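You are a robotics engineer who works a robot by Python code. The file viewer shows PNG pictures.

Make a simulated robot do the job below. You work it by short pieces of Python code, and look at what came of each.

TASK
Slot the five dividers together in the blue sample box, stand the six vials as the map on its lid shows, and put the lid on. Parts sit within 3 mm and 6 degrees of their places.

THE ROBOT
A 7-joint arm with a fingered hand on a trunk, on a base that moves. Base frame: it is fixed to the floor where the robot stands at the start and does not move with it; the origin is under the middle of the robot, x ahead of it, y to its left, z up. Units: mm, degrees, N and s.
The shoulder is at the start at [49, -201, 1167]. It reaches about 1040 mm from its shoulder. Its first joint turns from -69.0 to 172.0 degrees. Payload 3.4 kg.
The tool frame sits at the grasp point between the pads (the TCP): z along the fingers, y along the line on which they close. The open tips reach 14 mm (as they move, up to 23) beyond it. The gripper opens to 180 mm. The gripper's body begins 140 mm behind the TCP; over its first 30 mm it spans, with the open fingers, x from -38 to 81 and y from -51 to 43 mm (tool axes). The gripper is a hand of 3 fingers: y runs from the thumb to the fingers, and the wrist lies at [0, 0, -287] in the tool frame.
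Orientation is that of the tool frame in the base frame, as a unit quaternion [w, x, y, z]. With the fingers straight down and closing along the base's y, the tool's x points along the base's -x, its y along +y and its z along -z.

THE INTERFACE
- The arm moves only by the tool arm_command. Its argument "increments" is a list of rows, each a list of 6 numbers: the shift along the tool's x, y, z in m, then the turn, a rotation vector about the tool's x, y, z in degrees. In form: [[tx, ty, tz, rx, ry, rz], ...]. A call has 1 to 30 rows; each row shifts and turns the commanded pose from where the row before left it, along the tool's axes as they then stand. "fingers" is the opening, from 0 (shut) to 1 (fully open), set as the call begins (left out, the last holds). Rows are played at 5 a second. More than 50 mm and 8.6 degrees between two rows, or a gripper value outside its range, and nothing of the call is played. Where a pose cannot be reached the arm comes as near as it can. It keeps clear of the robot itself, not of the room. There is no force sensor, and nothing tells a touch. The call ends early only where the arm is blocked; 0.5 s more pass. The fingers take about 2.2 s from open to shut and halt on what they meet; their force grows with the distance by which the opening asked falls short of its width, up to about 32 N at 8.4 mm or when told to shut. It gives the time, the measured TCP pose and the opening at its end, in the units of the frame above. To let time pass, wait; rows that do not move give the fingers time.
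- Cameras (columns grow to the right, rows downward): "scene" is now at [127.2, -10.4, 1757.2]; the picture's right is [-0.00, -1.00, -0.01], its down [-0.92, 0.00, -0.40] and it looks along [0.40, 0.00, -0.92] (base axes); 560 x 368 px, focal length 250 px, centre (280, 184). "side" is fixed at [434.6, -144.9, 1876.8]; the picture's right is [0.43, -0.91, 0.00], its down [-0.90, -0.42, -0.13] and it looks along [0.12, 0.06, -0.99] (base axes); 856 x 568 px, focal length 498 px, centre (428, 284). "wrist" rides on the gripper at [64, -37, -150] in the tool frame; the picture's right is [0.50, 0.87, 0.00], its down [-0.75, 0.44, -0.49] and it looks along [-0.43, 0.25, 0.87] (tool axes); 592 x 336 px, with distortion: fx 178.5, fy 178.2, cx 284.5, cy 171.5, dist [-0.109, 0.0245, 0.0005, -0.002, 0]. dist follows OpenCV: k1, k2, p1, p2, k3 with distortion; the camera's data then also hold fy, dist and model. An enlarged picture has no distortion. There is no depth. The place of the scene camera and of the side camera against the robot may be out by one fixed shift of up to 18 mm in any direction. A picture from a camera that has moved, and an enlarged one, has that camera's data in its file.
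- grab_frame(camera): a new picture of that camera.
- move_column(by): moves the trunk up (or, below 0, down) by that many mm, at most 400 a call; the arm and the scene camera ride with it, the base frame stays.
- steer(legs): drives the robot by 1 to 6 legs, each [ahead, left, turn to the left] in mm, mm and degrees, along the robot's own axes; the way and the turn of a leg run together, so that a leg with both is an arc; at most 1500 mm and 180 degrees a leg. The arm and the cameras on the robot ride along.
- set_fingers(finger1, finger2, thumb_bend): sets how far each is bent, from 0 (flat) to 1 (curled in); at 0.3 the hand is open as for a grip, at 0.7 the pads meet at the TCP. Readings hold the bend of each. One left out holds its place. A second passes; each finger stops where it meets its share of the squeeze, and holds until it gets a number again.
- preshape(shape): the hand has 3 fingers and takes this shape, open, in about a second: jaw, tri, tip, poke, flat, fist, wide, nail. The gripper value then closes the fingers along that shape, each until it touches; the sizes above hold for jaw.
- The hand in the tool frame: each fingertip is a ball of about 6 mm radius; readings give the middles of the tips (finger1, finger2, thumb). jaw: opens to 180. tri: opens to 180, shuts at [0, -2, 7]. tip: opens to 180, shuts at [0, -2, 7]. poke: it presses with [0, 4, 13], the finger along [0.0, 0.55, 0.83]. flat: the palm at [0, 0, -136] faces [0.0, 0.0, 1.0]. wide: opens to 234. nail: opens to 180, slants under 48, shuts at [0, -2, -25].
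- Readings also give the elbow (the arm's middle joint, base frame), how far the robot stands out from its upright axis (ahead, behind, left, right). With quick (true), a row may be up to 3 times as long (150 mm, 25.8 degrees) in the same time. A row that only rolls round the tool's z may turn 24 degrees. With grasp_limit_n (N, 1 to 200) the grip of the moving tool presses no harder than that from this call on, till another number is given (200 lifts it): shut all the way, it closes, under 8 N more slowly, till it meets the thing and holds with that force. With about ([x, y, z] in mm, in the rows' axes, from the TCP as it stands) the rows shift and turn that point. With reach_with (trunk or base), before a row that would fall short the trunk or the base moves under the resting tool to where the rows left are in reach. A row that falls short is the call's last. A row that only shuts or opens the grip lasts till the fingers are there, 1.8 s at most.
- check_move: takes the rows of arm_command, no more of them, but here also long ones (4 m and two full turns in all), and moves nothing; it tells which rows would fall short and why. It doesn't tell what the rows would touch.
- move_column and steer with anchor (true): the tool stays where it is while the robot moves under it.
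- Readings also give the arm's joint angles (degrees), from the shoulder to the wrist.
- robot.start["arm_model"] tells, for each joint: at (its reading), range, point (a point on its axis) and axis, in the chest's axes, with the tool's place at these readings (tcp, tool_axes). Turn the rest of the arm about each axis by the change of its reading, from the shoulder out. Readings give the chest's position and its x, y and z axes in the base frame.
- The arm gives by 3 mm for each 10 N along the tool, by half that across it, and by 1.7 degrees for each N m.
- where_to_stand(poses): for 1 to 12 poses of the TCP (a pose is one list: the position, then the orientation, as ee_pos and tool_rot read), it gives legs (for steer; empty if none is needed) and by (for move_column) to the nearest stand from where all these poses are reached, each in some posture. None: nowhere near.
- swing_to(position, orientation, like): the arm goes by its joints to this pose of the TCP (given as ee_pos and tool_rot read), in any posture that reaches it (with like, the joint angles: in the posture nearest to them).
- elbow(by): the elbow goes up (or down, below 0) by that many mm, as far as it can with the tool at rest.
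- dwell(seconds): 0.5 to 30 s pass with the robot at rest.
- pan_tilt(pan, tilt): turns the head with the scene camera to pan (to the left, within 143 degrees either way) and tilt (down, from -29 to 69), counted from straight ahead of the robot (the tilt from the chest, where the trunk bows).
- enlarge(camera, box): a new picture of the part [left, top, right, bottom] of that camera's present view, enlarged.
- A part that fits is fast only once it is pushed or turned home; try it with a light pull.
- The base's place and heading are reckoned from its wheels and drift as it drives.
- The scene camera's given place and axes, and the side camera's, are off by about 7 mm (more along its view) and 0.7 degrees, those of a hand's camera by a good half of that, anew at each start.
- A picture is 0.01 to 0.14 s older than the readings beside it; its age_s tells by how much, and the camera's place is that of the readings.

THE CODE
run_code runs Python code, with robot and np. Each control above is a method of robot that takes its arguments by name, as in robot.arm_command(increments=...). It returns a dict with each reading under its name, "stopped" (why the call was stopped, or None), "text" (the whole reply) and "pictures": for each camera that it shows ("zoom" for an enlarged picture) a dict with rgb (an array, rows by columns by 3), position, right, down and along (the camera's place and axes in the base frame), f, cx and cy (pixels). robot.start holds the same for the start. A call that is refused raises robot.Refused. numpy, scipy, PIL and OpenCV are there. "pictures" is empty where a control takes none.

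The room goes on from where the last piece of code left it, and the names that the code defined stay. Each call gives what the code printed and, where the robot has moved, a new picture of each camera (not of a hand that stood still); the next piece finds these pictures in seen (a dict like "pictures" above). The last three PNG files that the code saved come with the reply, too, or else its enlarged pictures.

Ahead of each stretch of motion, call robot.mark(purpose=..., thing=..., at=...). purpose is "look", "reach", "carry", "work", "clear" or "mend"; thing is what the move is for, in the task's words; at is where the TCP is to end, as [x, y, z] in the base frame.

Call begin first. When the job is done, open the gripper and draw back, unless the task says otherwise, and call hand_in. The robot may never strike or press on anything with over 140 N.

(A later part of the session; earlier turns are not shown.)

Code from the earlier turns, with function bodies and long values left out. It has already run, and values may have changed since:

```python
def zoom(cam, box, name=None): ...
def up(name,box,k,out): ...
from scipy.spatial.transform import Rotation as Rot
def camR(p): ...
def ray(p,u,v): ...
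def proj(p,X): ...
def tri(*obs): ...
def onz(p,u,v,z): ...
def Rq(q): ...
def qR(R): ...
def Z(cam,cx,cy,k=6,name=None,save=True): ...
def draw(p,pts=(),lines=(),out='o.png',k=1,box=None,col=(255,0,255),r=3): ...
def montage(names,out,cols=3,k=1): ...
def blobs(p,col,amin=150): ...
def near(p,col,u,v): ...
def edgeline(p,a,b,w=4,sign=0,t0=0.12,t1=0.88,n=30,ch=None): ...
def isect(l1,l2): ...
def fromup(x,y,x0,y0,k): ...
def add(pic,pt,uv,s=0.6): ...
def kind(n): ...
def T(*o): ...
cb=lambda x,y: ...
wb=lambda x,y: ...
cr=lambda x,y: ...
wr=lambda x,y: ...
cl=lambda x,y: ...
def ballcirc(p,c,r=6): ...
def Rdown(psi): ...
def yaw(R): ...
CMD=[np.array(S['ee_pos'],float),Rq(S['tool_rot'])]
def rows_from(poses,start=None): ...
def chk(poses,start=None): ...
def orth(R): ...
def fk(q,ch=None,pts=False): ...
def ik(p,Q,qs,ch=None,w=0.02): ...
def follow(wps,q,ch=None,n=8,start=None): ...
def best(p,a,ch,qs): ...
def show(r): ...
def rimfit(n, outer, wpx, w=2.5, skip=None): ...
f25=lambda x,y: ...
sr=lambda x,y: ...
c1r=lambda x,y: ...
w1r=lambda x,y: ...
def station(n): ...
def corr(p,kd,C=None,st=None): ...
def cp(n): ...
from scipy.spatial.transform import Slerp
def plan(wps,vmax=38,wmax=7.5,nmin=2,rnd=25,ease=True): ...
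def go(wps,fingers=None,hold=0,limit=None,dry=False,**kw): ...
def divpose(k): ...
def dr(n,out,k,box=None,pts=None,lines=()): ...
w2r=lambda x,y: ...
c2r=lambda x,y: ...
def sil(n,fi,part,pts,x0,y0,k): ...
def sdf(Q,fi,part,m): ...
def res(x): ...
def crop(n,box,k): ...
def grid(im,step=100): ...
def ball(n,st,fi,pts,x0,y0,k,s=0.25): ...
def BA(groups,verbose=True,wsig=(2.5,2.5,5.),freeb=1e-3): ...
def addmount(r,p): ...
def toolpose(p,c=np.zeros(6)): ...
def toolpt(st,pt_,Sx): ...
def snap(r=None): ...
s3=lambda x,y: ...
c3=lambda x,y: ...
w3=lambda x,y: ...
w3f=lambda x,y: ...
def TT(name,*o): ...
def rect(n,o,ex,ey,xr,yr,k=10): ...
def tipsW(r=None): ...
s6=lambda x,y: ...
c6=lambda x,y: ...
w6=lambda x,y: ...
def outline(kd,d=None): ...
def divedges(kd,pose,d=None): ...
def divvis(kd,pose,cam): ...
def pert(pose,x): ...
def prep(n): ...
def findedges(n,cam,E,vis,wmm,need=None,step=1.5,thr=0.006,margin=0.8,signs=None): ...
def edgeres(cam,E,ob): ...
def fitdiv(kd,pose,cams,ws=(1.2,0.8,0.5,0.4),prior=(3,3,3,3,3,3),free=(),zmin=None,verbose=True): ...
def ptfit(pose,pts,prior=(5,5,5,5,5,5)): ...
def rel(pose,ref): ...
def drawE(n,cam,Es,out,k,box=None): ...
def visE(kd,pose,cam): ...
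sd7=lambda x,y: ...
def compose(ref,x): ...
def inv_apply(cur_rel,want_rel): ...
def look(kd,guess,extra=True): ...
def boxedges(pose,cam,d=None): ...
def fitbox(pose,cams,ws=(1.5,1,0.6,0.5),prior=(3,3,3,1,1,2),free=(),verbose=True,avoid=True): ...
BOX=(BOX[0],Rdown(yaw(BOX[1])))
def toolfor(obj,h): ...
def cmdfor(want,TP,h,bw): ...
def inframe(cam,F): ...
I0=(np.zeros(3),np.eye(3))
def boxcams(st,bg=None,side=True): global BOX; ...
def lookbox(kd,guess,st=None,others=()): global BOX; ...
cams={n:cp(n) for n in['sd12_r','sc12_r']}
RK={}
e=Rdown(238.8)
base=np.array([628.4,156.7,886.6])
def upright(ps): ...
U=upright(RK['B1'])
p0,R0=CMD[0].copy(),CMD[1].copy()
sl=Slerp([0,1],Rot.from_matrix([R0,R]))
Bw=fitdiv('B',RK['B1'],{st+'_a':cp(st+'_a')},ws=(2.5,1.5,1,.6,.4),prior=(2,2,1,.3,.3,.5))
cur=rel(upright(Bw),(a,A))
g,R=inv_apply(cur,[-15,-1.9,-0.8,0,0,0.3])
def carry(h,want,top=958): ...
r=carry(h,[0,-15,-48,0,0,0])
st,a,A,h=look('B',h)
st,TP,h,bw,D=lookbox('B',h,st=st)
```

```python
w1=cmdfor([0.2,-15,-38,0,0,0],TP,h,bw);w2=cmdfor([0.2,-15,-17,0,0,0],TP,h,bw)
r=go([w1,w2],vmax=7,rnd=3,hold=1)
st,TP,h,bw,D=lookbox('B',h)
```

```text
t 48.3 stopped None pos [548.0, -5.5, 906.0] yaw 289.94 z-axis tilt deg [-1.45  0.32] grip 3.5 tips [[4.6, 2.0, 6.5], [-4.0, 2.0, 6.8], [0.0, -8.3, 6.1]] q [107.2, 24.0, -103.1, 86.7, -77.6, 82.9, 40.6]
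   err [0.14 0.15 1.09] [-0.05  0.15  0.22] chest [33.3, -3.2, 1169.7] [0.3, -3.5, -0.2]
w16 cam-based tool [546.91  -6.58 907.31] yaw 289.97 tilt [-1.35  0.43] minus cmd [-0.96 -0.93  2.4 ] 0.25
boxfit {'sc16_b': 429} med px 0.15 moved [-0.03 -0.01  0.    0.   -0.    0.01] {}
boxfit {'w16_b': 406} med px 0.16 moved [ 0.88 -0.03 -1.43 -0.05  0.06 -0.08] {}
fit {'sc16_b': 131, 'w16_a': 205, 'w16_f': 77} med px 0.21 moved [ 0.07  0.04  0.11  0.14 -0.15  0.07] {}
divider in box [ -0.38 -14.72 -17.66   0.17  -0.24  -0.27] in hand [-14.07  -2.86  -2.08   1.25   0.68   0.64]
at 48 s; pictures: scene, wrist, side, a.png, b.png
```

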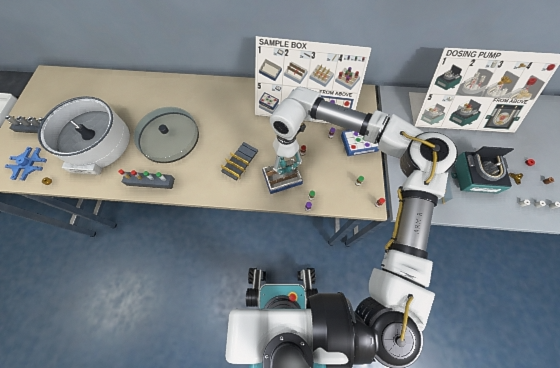

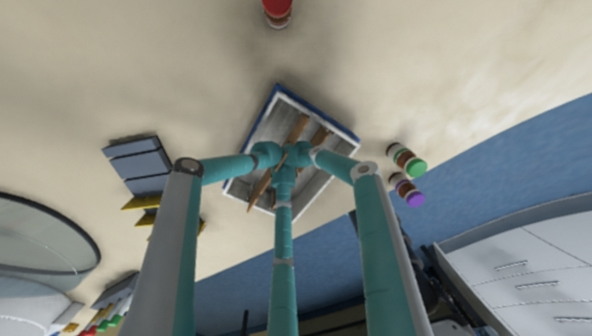

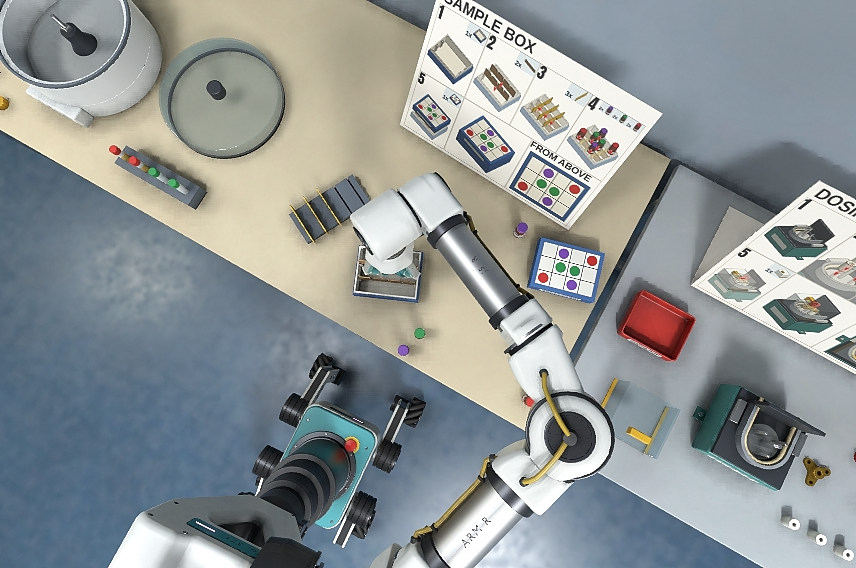

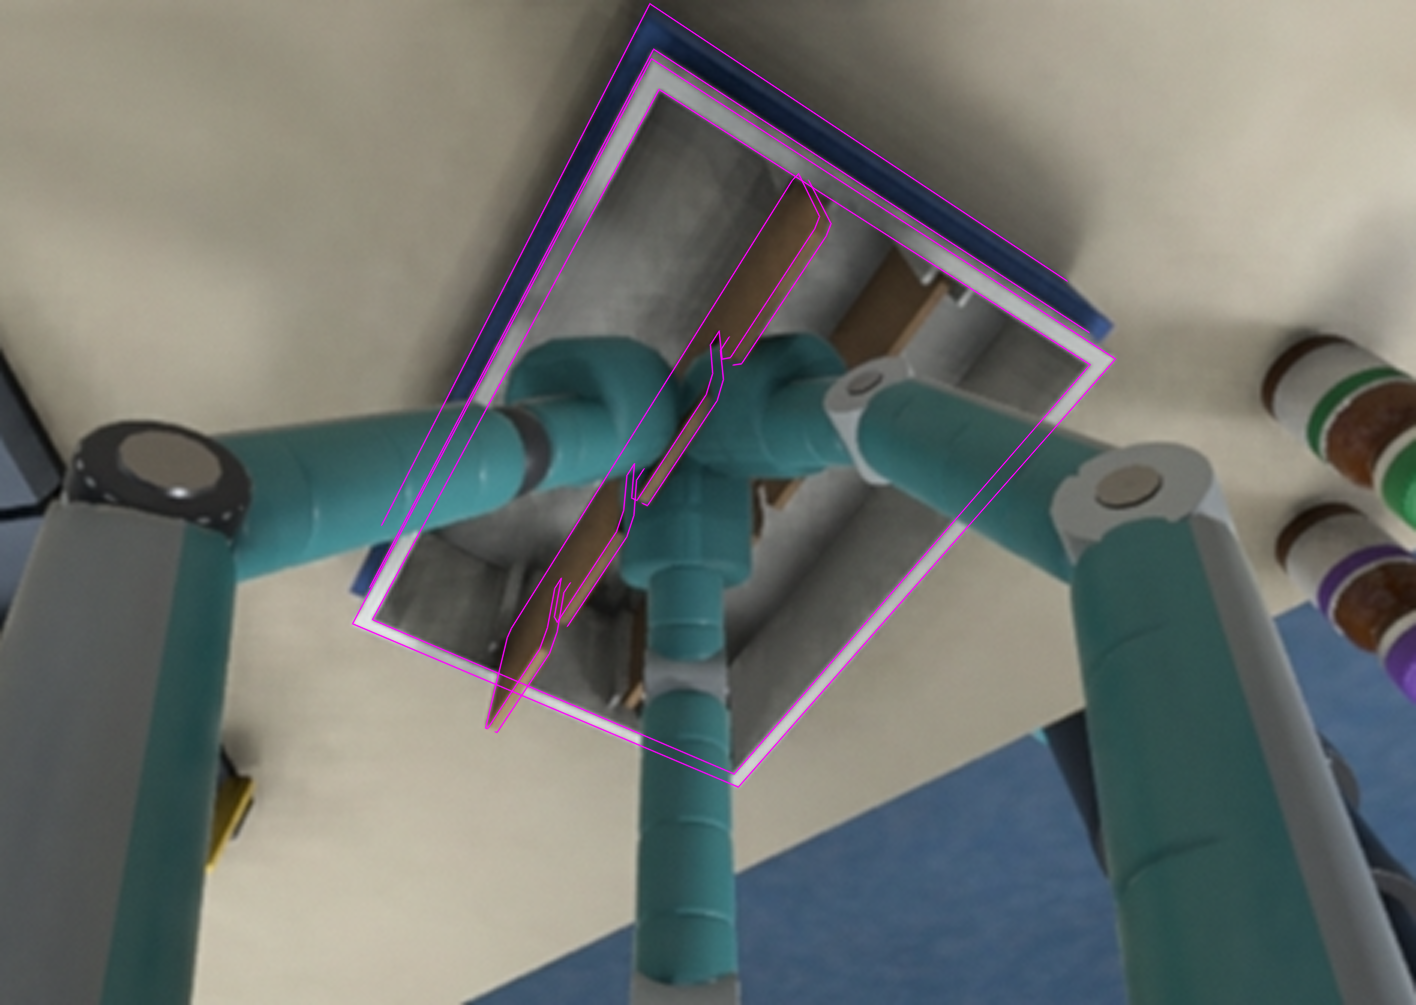

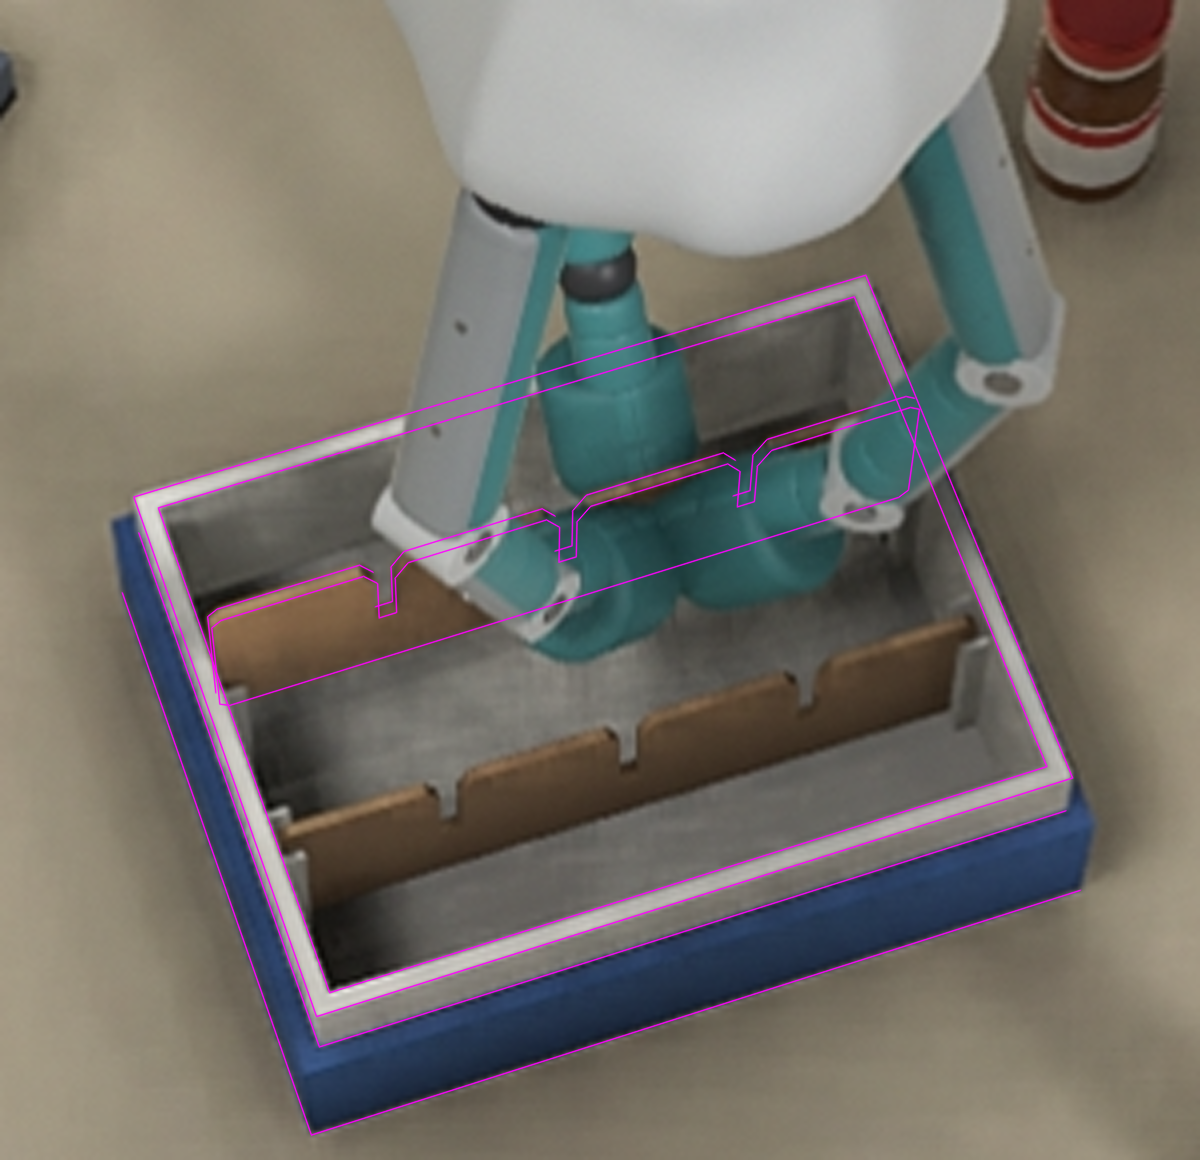

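```python
w2=cmdfor([0,-14.9,5.3,0,0,0],TP,h,bw)
robot.mark(purpose='work',thing='second brown divider',at=w2[0].tolist())
r=go([w2],vmax=6,hold=2)
st,TP,h,bw,D=lookbox('B',h)
Z('side',330,208,6,'sd17_r',False);Z('scene',240,162,6,'sc17_r',False)
cams={n:cp(n) for n in['sd17_r','sc17_r']}
for k in['Y3','Y2','Y1']:
    RK[k]=fitdiv('Y',(RK[k][0],Rdown(yaw(RK[k][1]))),cams,ws=(1,.7,.5),prior=(3,3,.5,1,1,2));print(k,RK[k][0],yaw(RK[k][1]),RK[k][1][:,2])
drawE('sd17_r',cams['sd17_r'],[visE('Y',RK[k],cams['sd17_r']) for k in['Y3','Y2','Y1']],'c.png',1.6,(150,0,750,568))
```

```text
t 50.1 stopped None pos [548.1, -5.6, 883.5] yaw 289.21 z-axis tilt deg [-1.36  0.26] grip 3.7 tips [[4.6, 2.0, 6.5], [-4.0, 2.0, 6.8], [-0.2, -6.8, 6.0]] q [106.2, 23.7, -105.1, 86.7, -78.2, 80.4, 41.1]
   err [0.02 0.39 1.49] [ 0.15 -0.03 -0.24] chest [32.9, -3.3, 1169.8] [0.3, -3.5, -0.2]
w17 cam-based tool [548.23  -6.92 884.63] yaw 289.30 tilt [-1.47  0.55] minus cmd [ 0.15 -0.92  2.62] -0.16
boxfit {'sc17_b': 440} med px 0.15 moved [-0.26 -0.06  0.    0.   -0.   -0.03] {}
boxfit {'w17_b': 397} med px 0.16 moved [ 1.95 -0.79 -0.7  -0.04  0.01  0.03] {}
fit {'sc17_b': 104, 'w17_a': 174, 'w17_f': 71} med px 0.21 moved [ 0.22  0.16 -0.49  0.35  0.41 -0.08] {}
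divider in box [ -0.22 -15.06   3.77   0.42   0.09   0.24] in hand [-13.86  -2.68  -2.57   1.6    1.1    0.56]
fit {'sd17_r': 268, 'sc17_r': 204} med px 0.10 moved [-0.09 -0.01  0.14 -0.16  0.18  0.01] {}
Y3 [603.23 173.7  886.66] 238.87611328982163 [-0. -0. -1.]
fit {'sd17_r': 228, 'sc17_r': 211} med px 0.10 moved [-0.79  0.    0.16  0.1   0.25  0.05] {}
Y2 [576.11 190.22 886.54] 238.73945991048873 [-0. -0. -1.]
fit {'sd17_r': 257, 'sc17_r': 207} med px 0.11 moved [-0.09  0.01  0.14  0.08  0.02 -0.  ] {}
Y1 [548.63 206.73 886.41] 238.47434444625873 [ 0. -0. -1.]
at 50 s; pictures: scene, wrist, side, a.png, b.png, c.png
```

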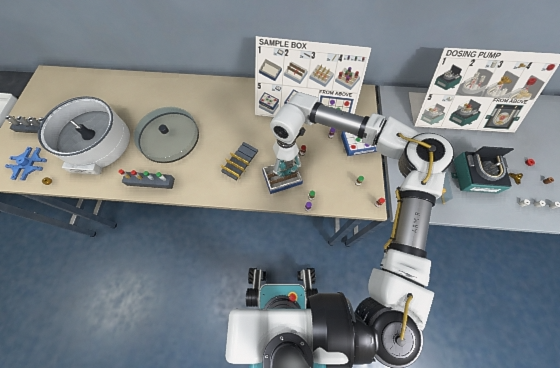

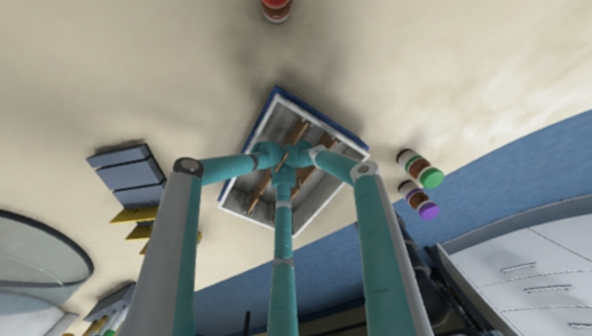

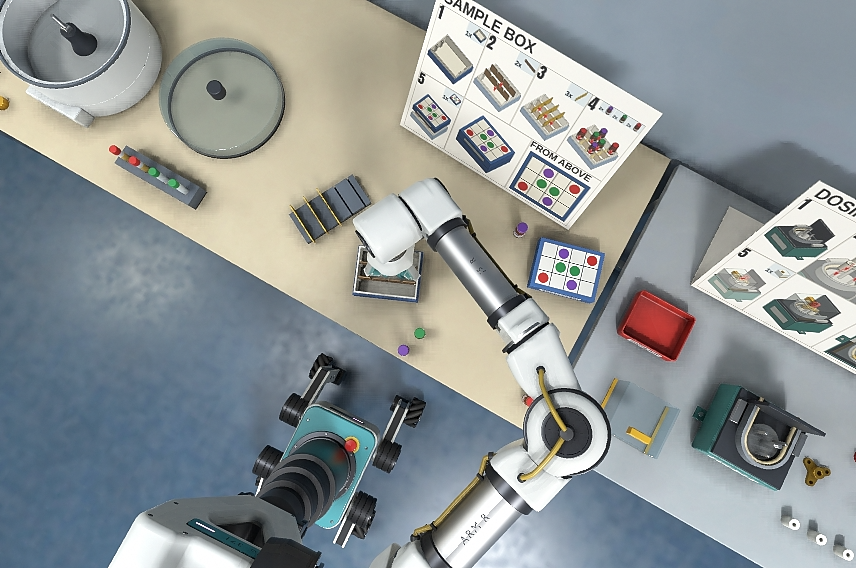

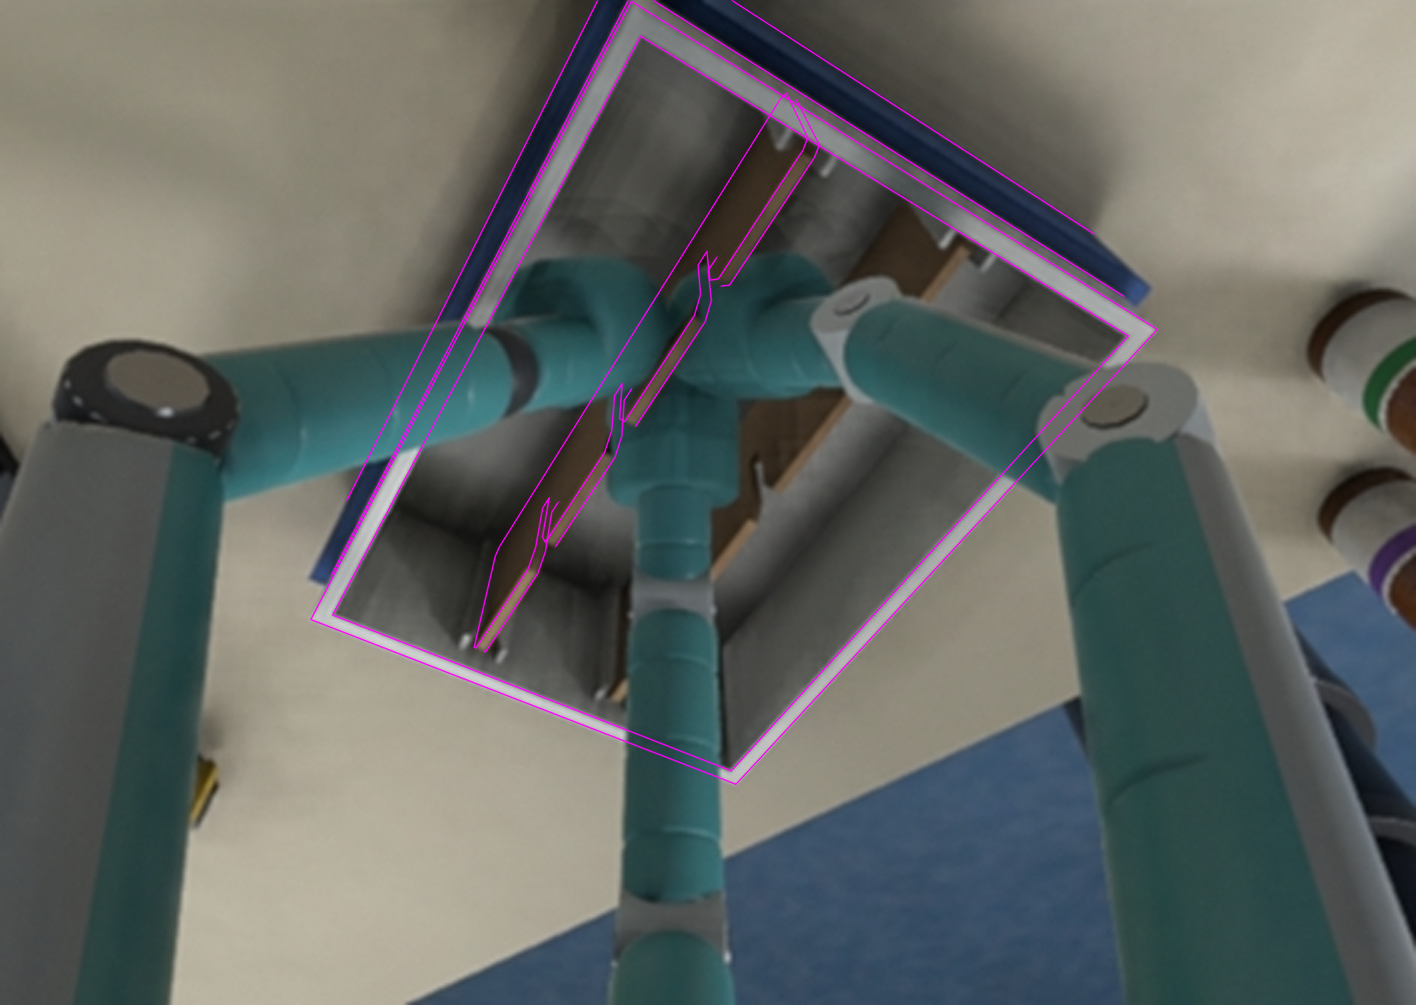

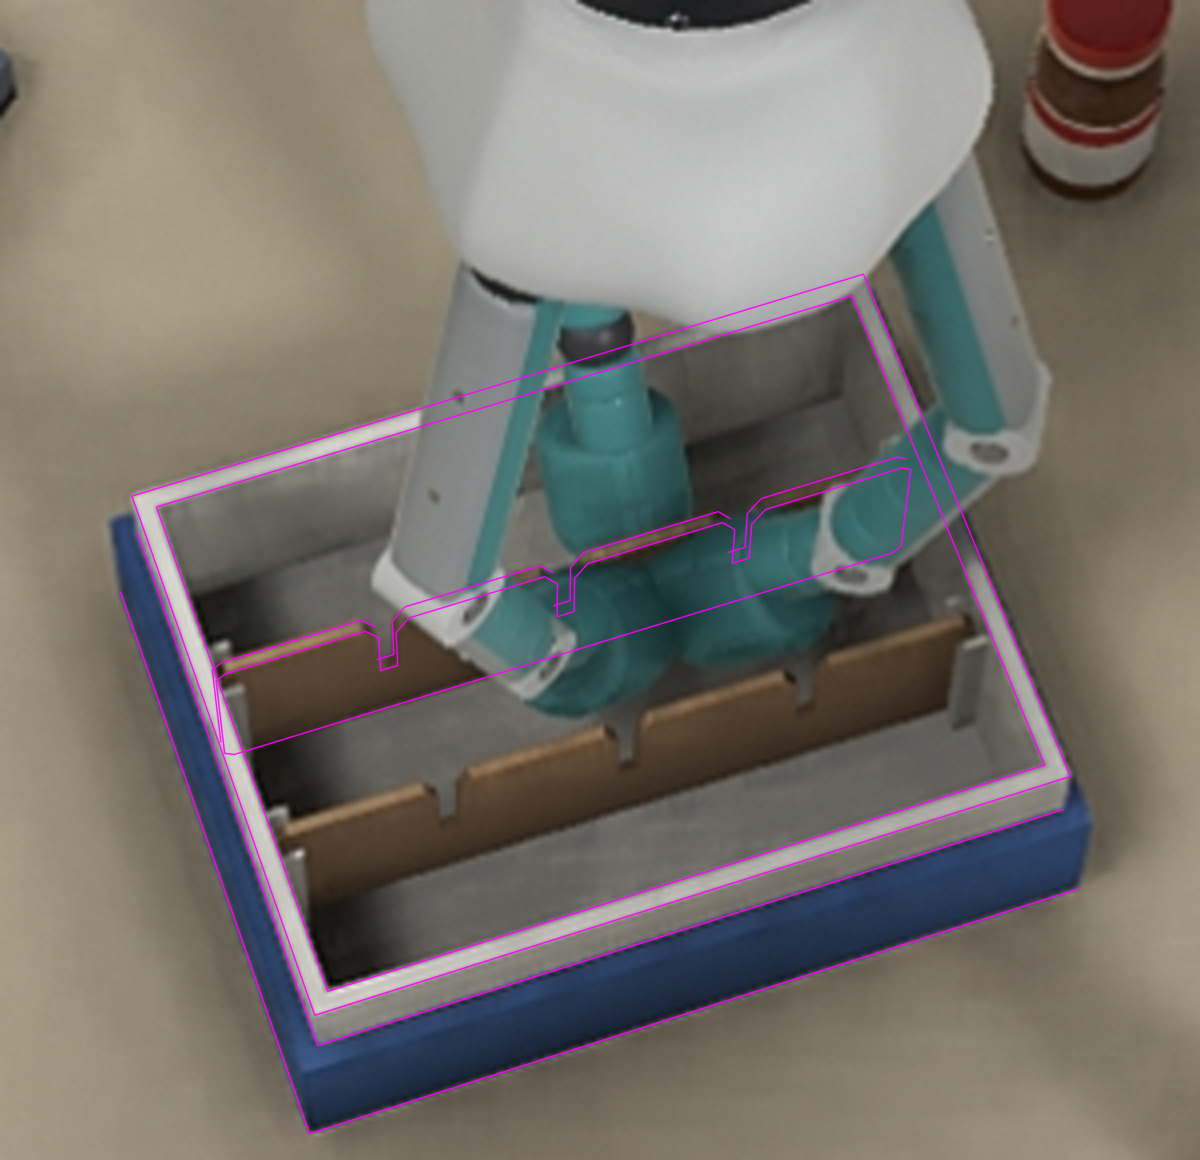

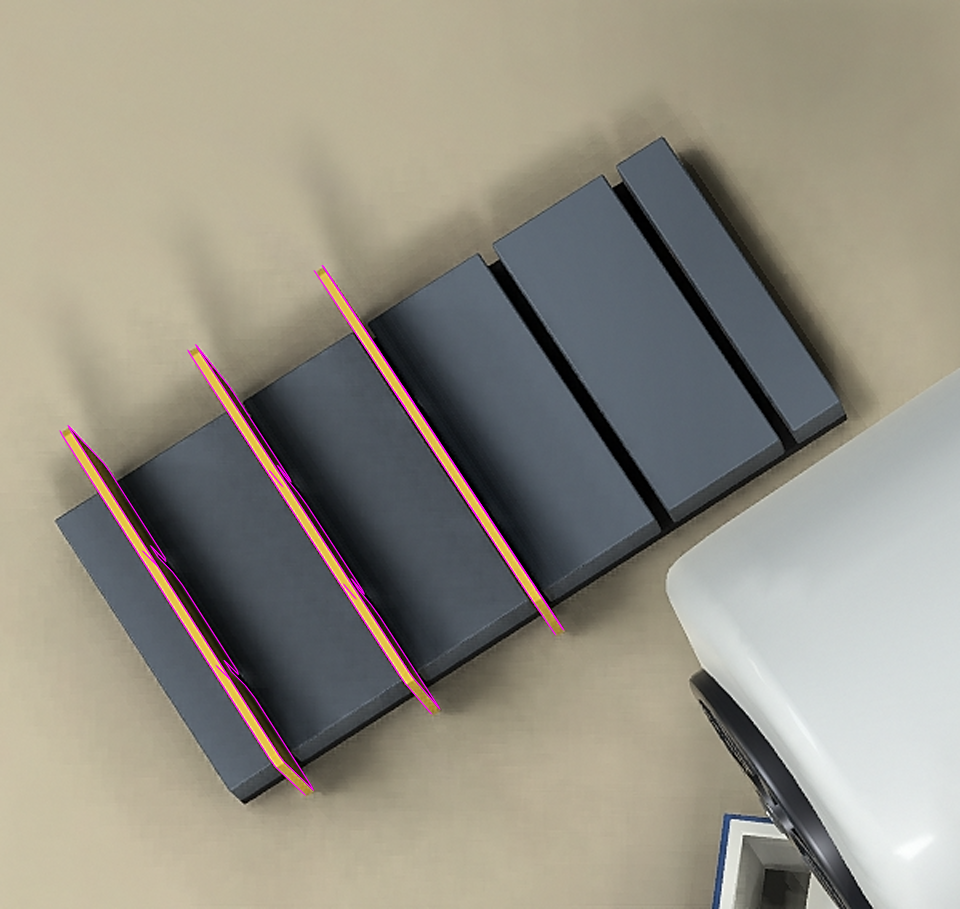

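```python
def release_and_reach(k,prev,thing,w=9):
    U=upright(RK[k]);g,R=toolfor(U,[0,-2.2,1.2,0,0,0]);g=g-[-0.8,0,0.7]
    robot.mark(purpose='clear',thing=prev,at=(CMD[0]+[0,0,25]).tolist())
    p0,R0=CMD[0].copy(),CMD[1].copy()
    if w is not None:
        r=robot.arm_command(increments=[[0]*6],fingers=w/180);show(r)
    sl=Slerp([0,1],Rot.from_matrix([R0,R]));top=932
    if p0[2]<905:
        r=go([(np.r_[p0[:2],912],R0)],vmax=16)
        p0=CMD[0].copy()
    robot.mark(purpose='reach',thing=thing,at=g.tolist())
    mid=(p0+g)/2;mid[2]=top
    r=go([(p0*.85+g*.15+[0,0,16],sl(.15).as_matrix()),(mid,sl(.55).as_matrix()),(np.r_[g[:2],top-6],R),(g+[0,0,22],R)],vmax=32,rnd=14,hold=1,fingers=20)
    st,a,A=snap();Z('wrist',285,160,2.4,st+'_a',False)
    Bw=fitdiv('Y',RK[k],{st+'_a':cp(st+'_a')},ws=(2.5,1.5,1,.6,.4),prior=(2,2,1,.3,.3,.5));print('rel tool',rel(Bw,(a,A)),'upright',rel(upright(Bw),(a,A)))
    drawE(st+'_a',cp(st+'_a'),[visE('Y',Bw,cp(st+'_a'))],'a.png',3,(100,0,500,336))
    return st,a,A,Bw
st,a,A,Bw=release_and_reach('Y3','second brown divider','first yellow divider')
```

```text
t 51.0 stopped None pos [546.6, -6.1, 880.4] yaw 289.37 z-axis tilt deg [-1.39  0.42] grip 7.8 tips [[6.1, 4.3, 6.3], [-6.2, 3.6, 6.6], [-0.3, -9.4, 5.8]] q [106.1, 23.7, -105.1, 86.7, -78.3, 80.3, 41.2]
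   err [-1.48 -0.11 -1.61] [ 0.32 -0.   -0.09] chest [33.2, -3.2, 1169.7] [0.2, -3.5, -0.2]
t 52.1 stopped None pos [547.8, -5.9, 911.0] yaw 289.37 z-axis tilt deg [-1.39  0.42] grip 8.1 tips [[6.1, 4.3, 6.3], [-6.2, 3.6, 6.6], [-0.3, -9.4, 5.8]] q [108.3, 24.1, -103.7, 86.7, -76.6, 82.8, 40.8]
   err [-0.28  0.09 -1.  ] [ 0.32 -0.   -0.09] chest [33.3, -3.2, 1169.7] [0.3, -3.5, -0.2]
t 54.5 stopped None pos [601.2, 176.3, 907.9] yaw 238.92 z-axis tilt deg [-0.06  0.1 ] grip 20.1 tips [[14.1, 7.5, 6.9], [-13.8, 7.9, 7.8], [-0.1, -15.6, 7.1]] q [106.1, -5.2, -105.3, 52.6, -71.8, 83.7, 86.5]
   err [-0.84  1.5  -1.2 ] [0.1  0.06 0.05] chest [33.8, -0.7, 1168.6] [0.3, -3.5, -0.2]
w18 cam-based tool [600.56 174.38 910.54] yaw 238.86 tilt [0.   0.04] minus cmd [-1.48 -0.42  1.44] -0.02
fit {'w18_a': 196} med px 0.15 moved [ 0.83 -0.61  0.1  -0.26 -0.06  0.09] {}
rel tool [ 0.05 -3.26 23.98 -0.41  0.15  0.07] upright [ 0.1  -3.06 23.94  0.02  0.03  0.07]
at 54 s; pictures: scene, wrist, side, a.png
```

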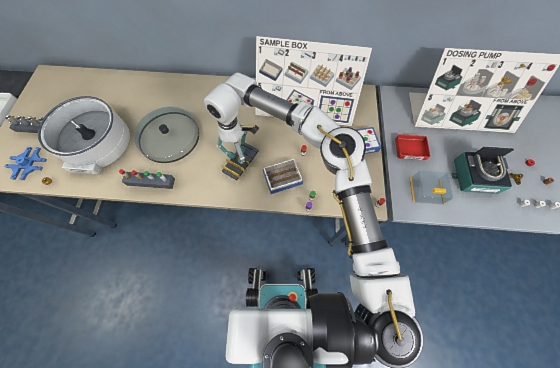

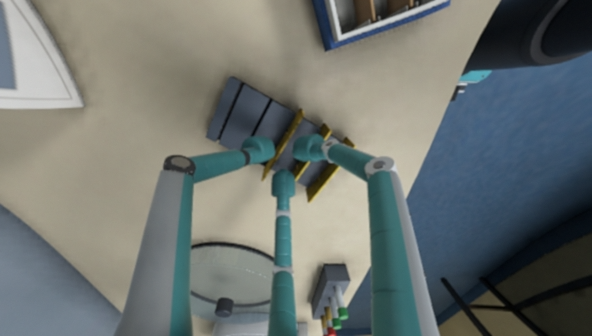

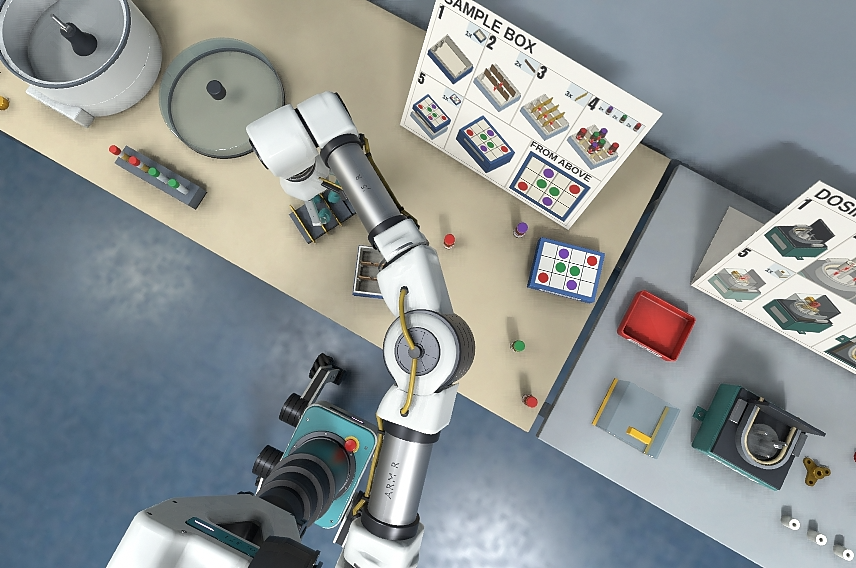

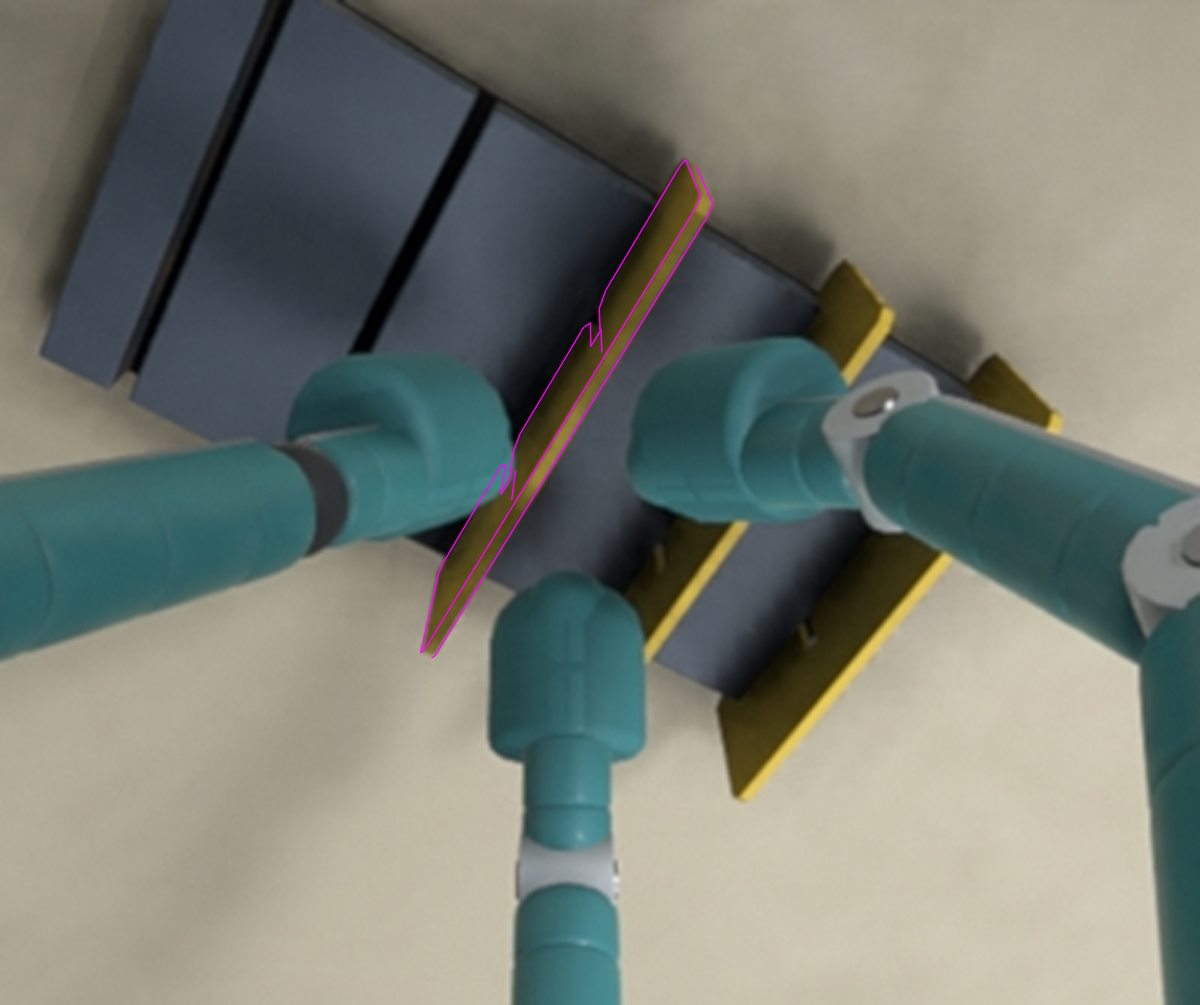

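```python
def checkbox(tag,items,side=False,k=4):
    global BOX
    n='sc%s_b'%tag;Z('scene',283,175,6,n,False);cw={n:cp(n)}
    bs,_=fitbox(BOX,cw,ws=(3,2,1,.6),prior=(3,3,.002,.002,.002,1));BOX=bs;cams={n:inframe(cp(n),bs)}
    if side:
        m='sd%s_b'%tag;Z('side',388,273,6,m,False);b2,_=fitbox(bs,{m:cp(m)},ws=(2,1,.6),prior=(3,3,.002,.002,.002,1));cams[m]=inframe(cp(m),b2)
    for nm,c in cams.items():
        E,vis=boxedges(I0,c['position']);Es=[E[vis]]
        for kd,x in items:
            E=divedges(kd,compose(I0,x));Es.append(E[divvis(kd,compose(I0,x),c['position'])&(E[:,:,2].max(1)<x[2]+4.5)])
        drawE(nm,c,Es,'b.png' if nm[1]=='c' else 'c.png',4 if nm[1]=='c' else 2.8,(140,50,420,310) if nm[1]=='c' else (190,90,670,490))
    print('box',BOX[0],yaw(BOX[1]));return cams
BR=[('B',[0,15,3.8,0,0,0]),('B',[0,-15,3.8,0,0,0])]
cams=checkbox('18',BR)
```

```text
boxfit {'sc18_b': 478} med px 0.11 moved [-0.02  0.08  0.    0.   -0.    0.01] {}
box [530.61   3.5  890.46] 289.00278108818554
at 54 s; pictures: b.png
```

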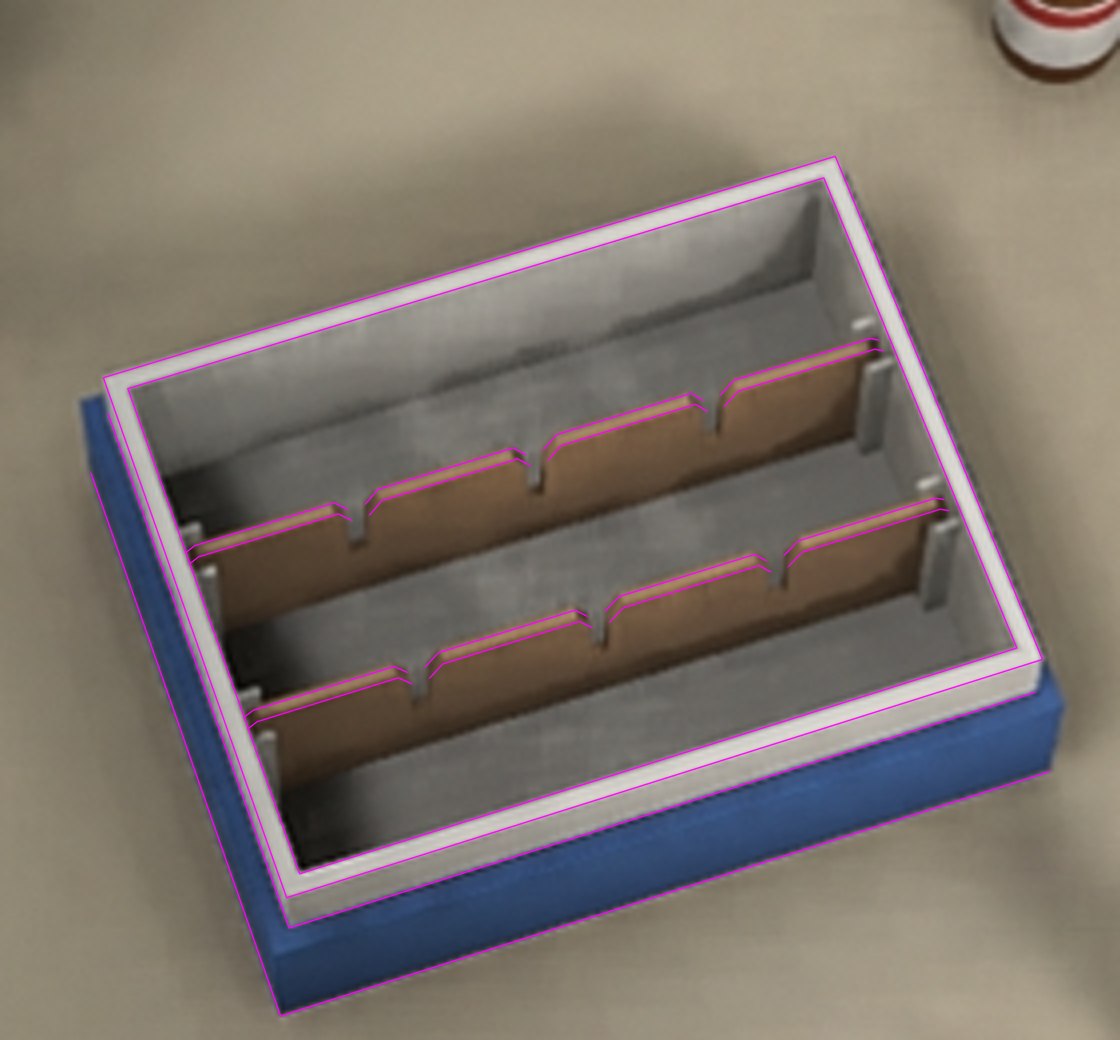

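```python
def pinchY(a,A,Bw):
    cur=rel(upright(Bw),(a,A));cur[3:5]=0
    g,R=inv_apply(cur,[0,-2.2,1.2,0,0,0.2]);g[2]=887.3
    r=go([(g+[0,0,14],R),(g,R)],vmax=8,rnd=3,hold=1)
    r=robot.arm_command(increments=[[0]*6]*4,fingers=1/180,grasp_limit_n=12);show(r)
    return look('Y',[0,-2.2,0.6,0,0,0.2])
st,a,A,h=pinchY(a,A,Bw)
```

```text
t 55.8 stopped None pos [601.6, 175.2, 887.5] yaw 238.82 z-axis tilt deg [-0.06  0.1 ] grip 20.1 tips [[14.1, 7.5, 6.9], [-13.8, 7.9, 7.8], [-0.1, -15.6, 7.1]] q [104.3, -5.1, -106.1, 52.8, -72.8, 82.0, 86.6]
   err [-1.12  0.94  0.2 ] [ 0.1   0.06 -0.18] chest [33.8, -0.9, 1168.6] [0.3, -3.5, -0.2]
t 57.5 stopped None pos [602.0, 175.1, 887.2] yaw 238.82 z-axis tilt deg [-0.06  0.1 ] grip 0.6 tips [[4.1, 3.7, 7.4], [-5.0, 4.8, 7.7], [-0.5, -6.6, 7.4]] q [104.3, -5.1, -106.1, 52.8, -72.8, 82.0, 86.6]
   err [-0.72  0.84 -0.1 ] [ 0.1   0.06 -0.18] chest [33.9, -0.9, 1168.6] [0.3, -3.5, -0.2]
w19 cam-based tool [601.14 174.12 887.96] yaw 239.01 tilt [-0.05  0.05] minus cmd [-1.58 -0.14  0.66] 0.00
fit {'w19_a': 138, 'w19_f': 79} med px 0.31 moved [-0.85  1.03 -1.31  0.46 -0.38 -0.08] {}
in hand [-0.86 -1.17 -0.71  0.46 -0.38  0.12]
at 58 s; pictures: scene, wrist, side, a.png
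```

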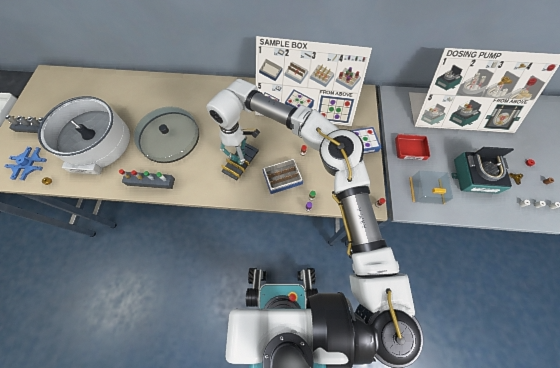

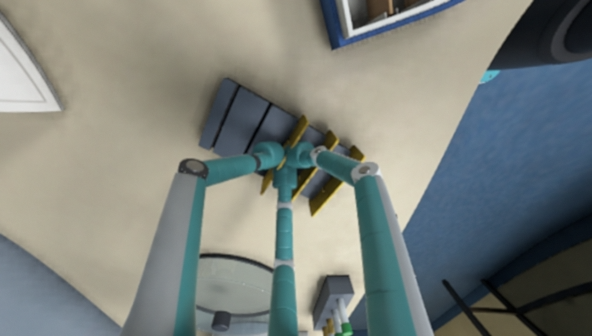

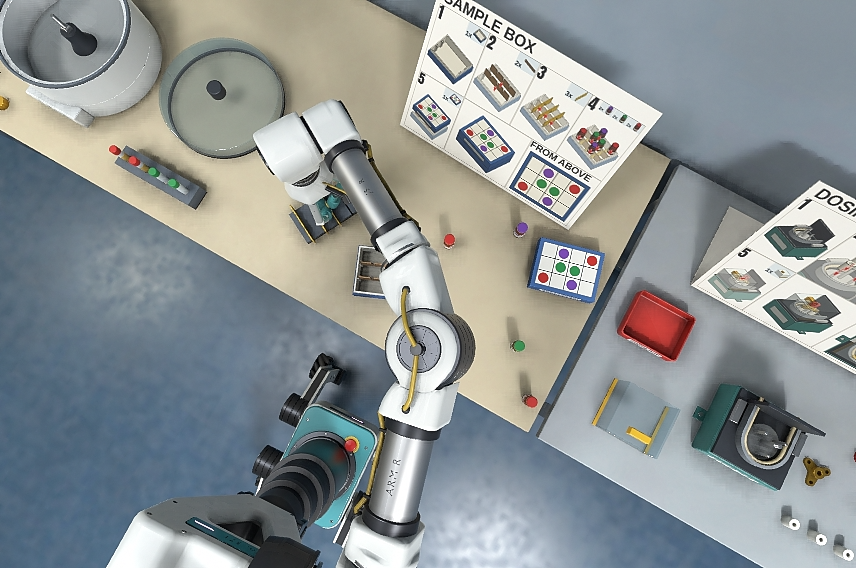

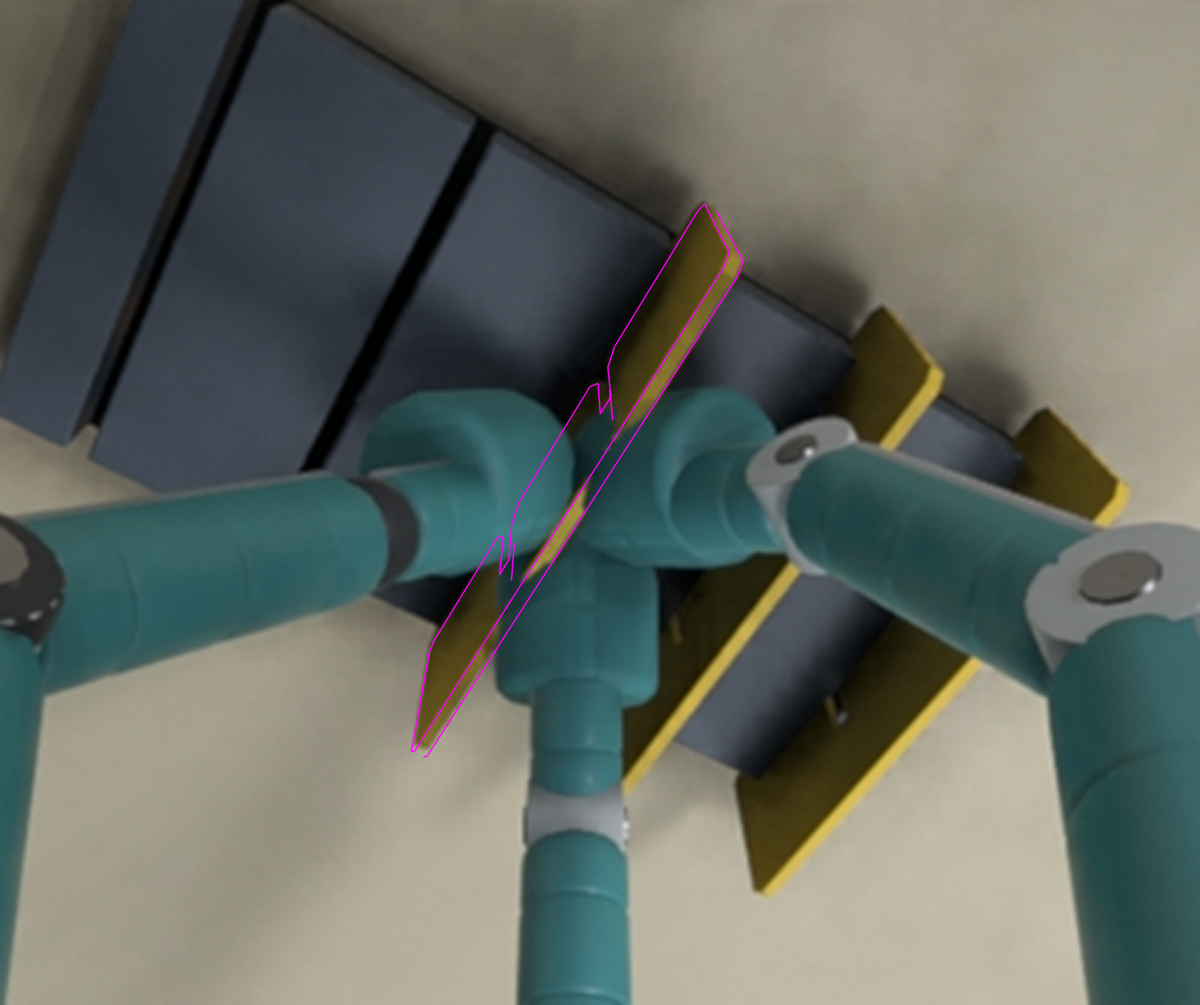

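```python
robot.mark(purpose='carry',thing='first yellow divider',at=toolfor(compose(BOX,[30,0,-6,0,0,90]),h)[0].tolist())
r=carry(h,[30,0,-45,0,0,90],top=952)
st,a,A,h=look('Y',h)
st,TP,h,bw,D=lookbox('Y',h,st=st)
print(rel(D,compose(bw,[30,0,0,0,0,90])))
```

```text
t 60.8 stopped None pos [536.1, -25.1, 934.7] yaw 198.89 z-axis tilt deg [-0.64  0.36] grip 1.0 tips [[4.1, 2.6, 7.4], [-4.1, 3.9, 5.6], [-0.5, -6.6, 7.4]] q [115.7, 26.2, -109.5, 90.9, -71.6, 79.9, 131.0]
   err [-3.08 -1.06 -0.07] [ 0.05  0.14 -0.24] chest [33.6, -3.3, 1166.4] [0.3, -3.5, -0.2]
w20 cam-based tool [535.96 -24.81 936.32] yaw 199.00 tilt [-0.42  0.38] minus cmd [-3.22 -0.77  1.55] -0.12
fit {'w20_a': 148, 'w20_f': 82} med px 0.22 moved [ 0.13 -0.06  0.99 -0.46  0.12 -1.49] {}
in hand [-0.73 -1.24  0.28  0.   -0.25 -1.37]
boxfit {'sc20_b': 425} med px 0.16 moved [ 0.05 -0.09  0.    0.   -0.   -0.02] {}
boxfit {'w20_b': 340} med px 0.14 moved [ 0.81  0.43  0.1   0.37 -0.52  0.  ] {}
fit {'sc20_b': 105, 'w20_a': 150, 'w20_f': 81} med px 0.26 moved [ 0.26 -0.19 -0.79 -0.11  0.08 -0.03] {}
divider in box [ 28.67   3.04 -46.72  -0.44   0.3   88.62] in hand [-0.47 -1.44 -0.5  -0.1  -0.17 -1.4 ]
[  3.04   1.33 -46.72  -0.09   0.48  -1.38]
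at 61 s; pictures: scene, wrist, side, a.png, b.png
```

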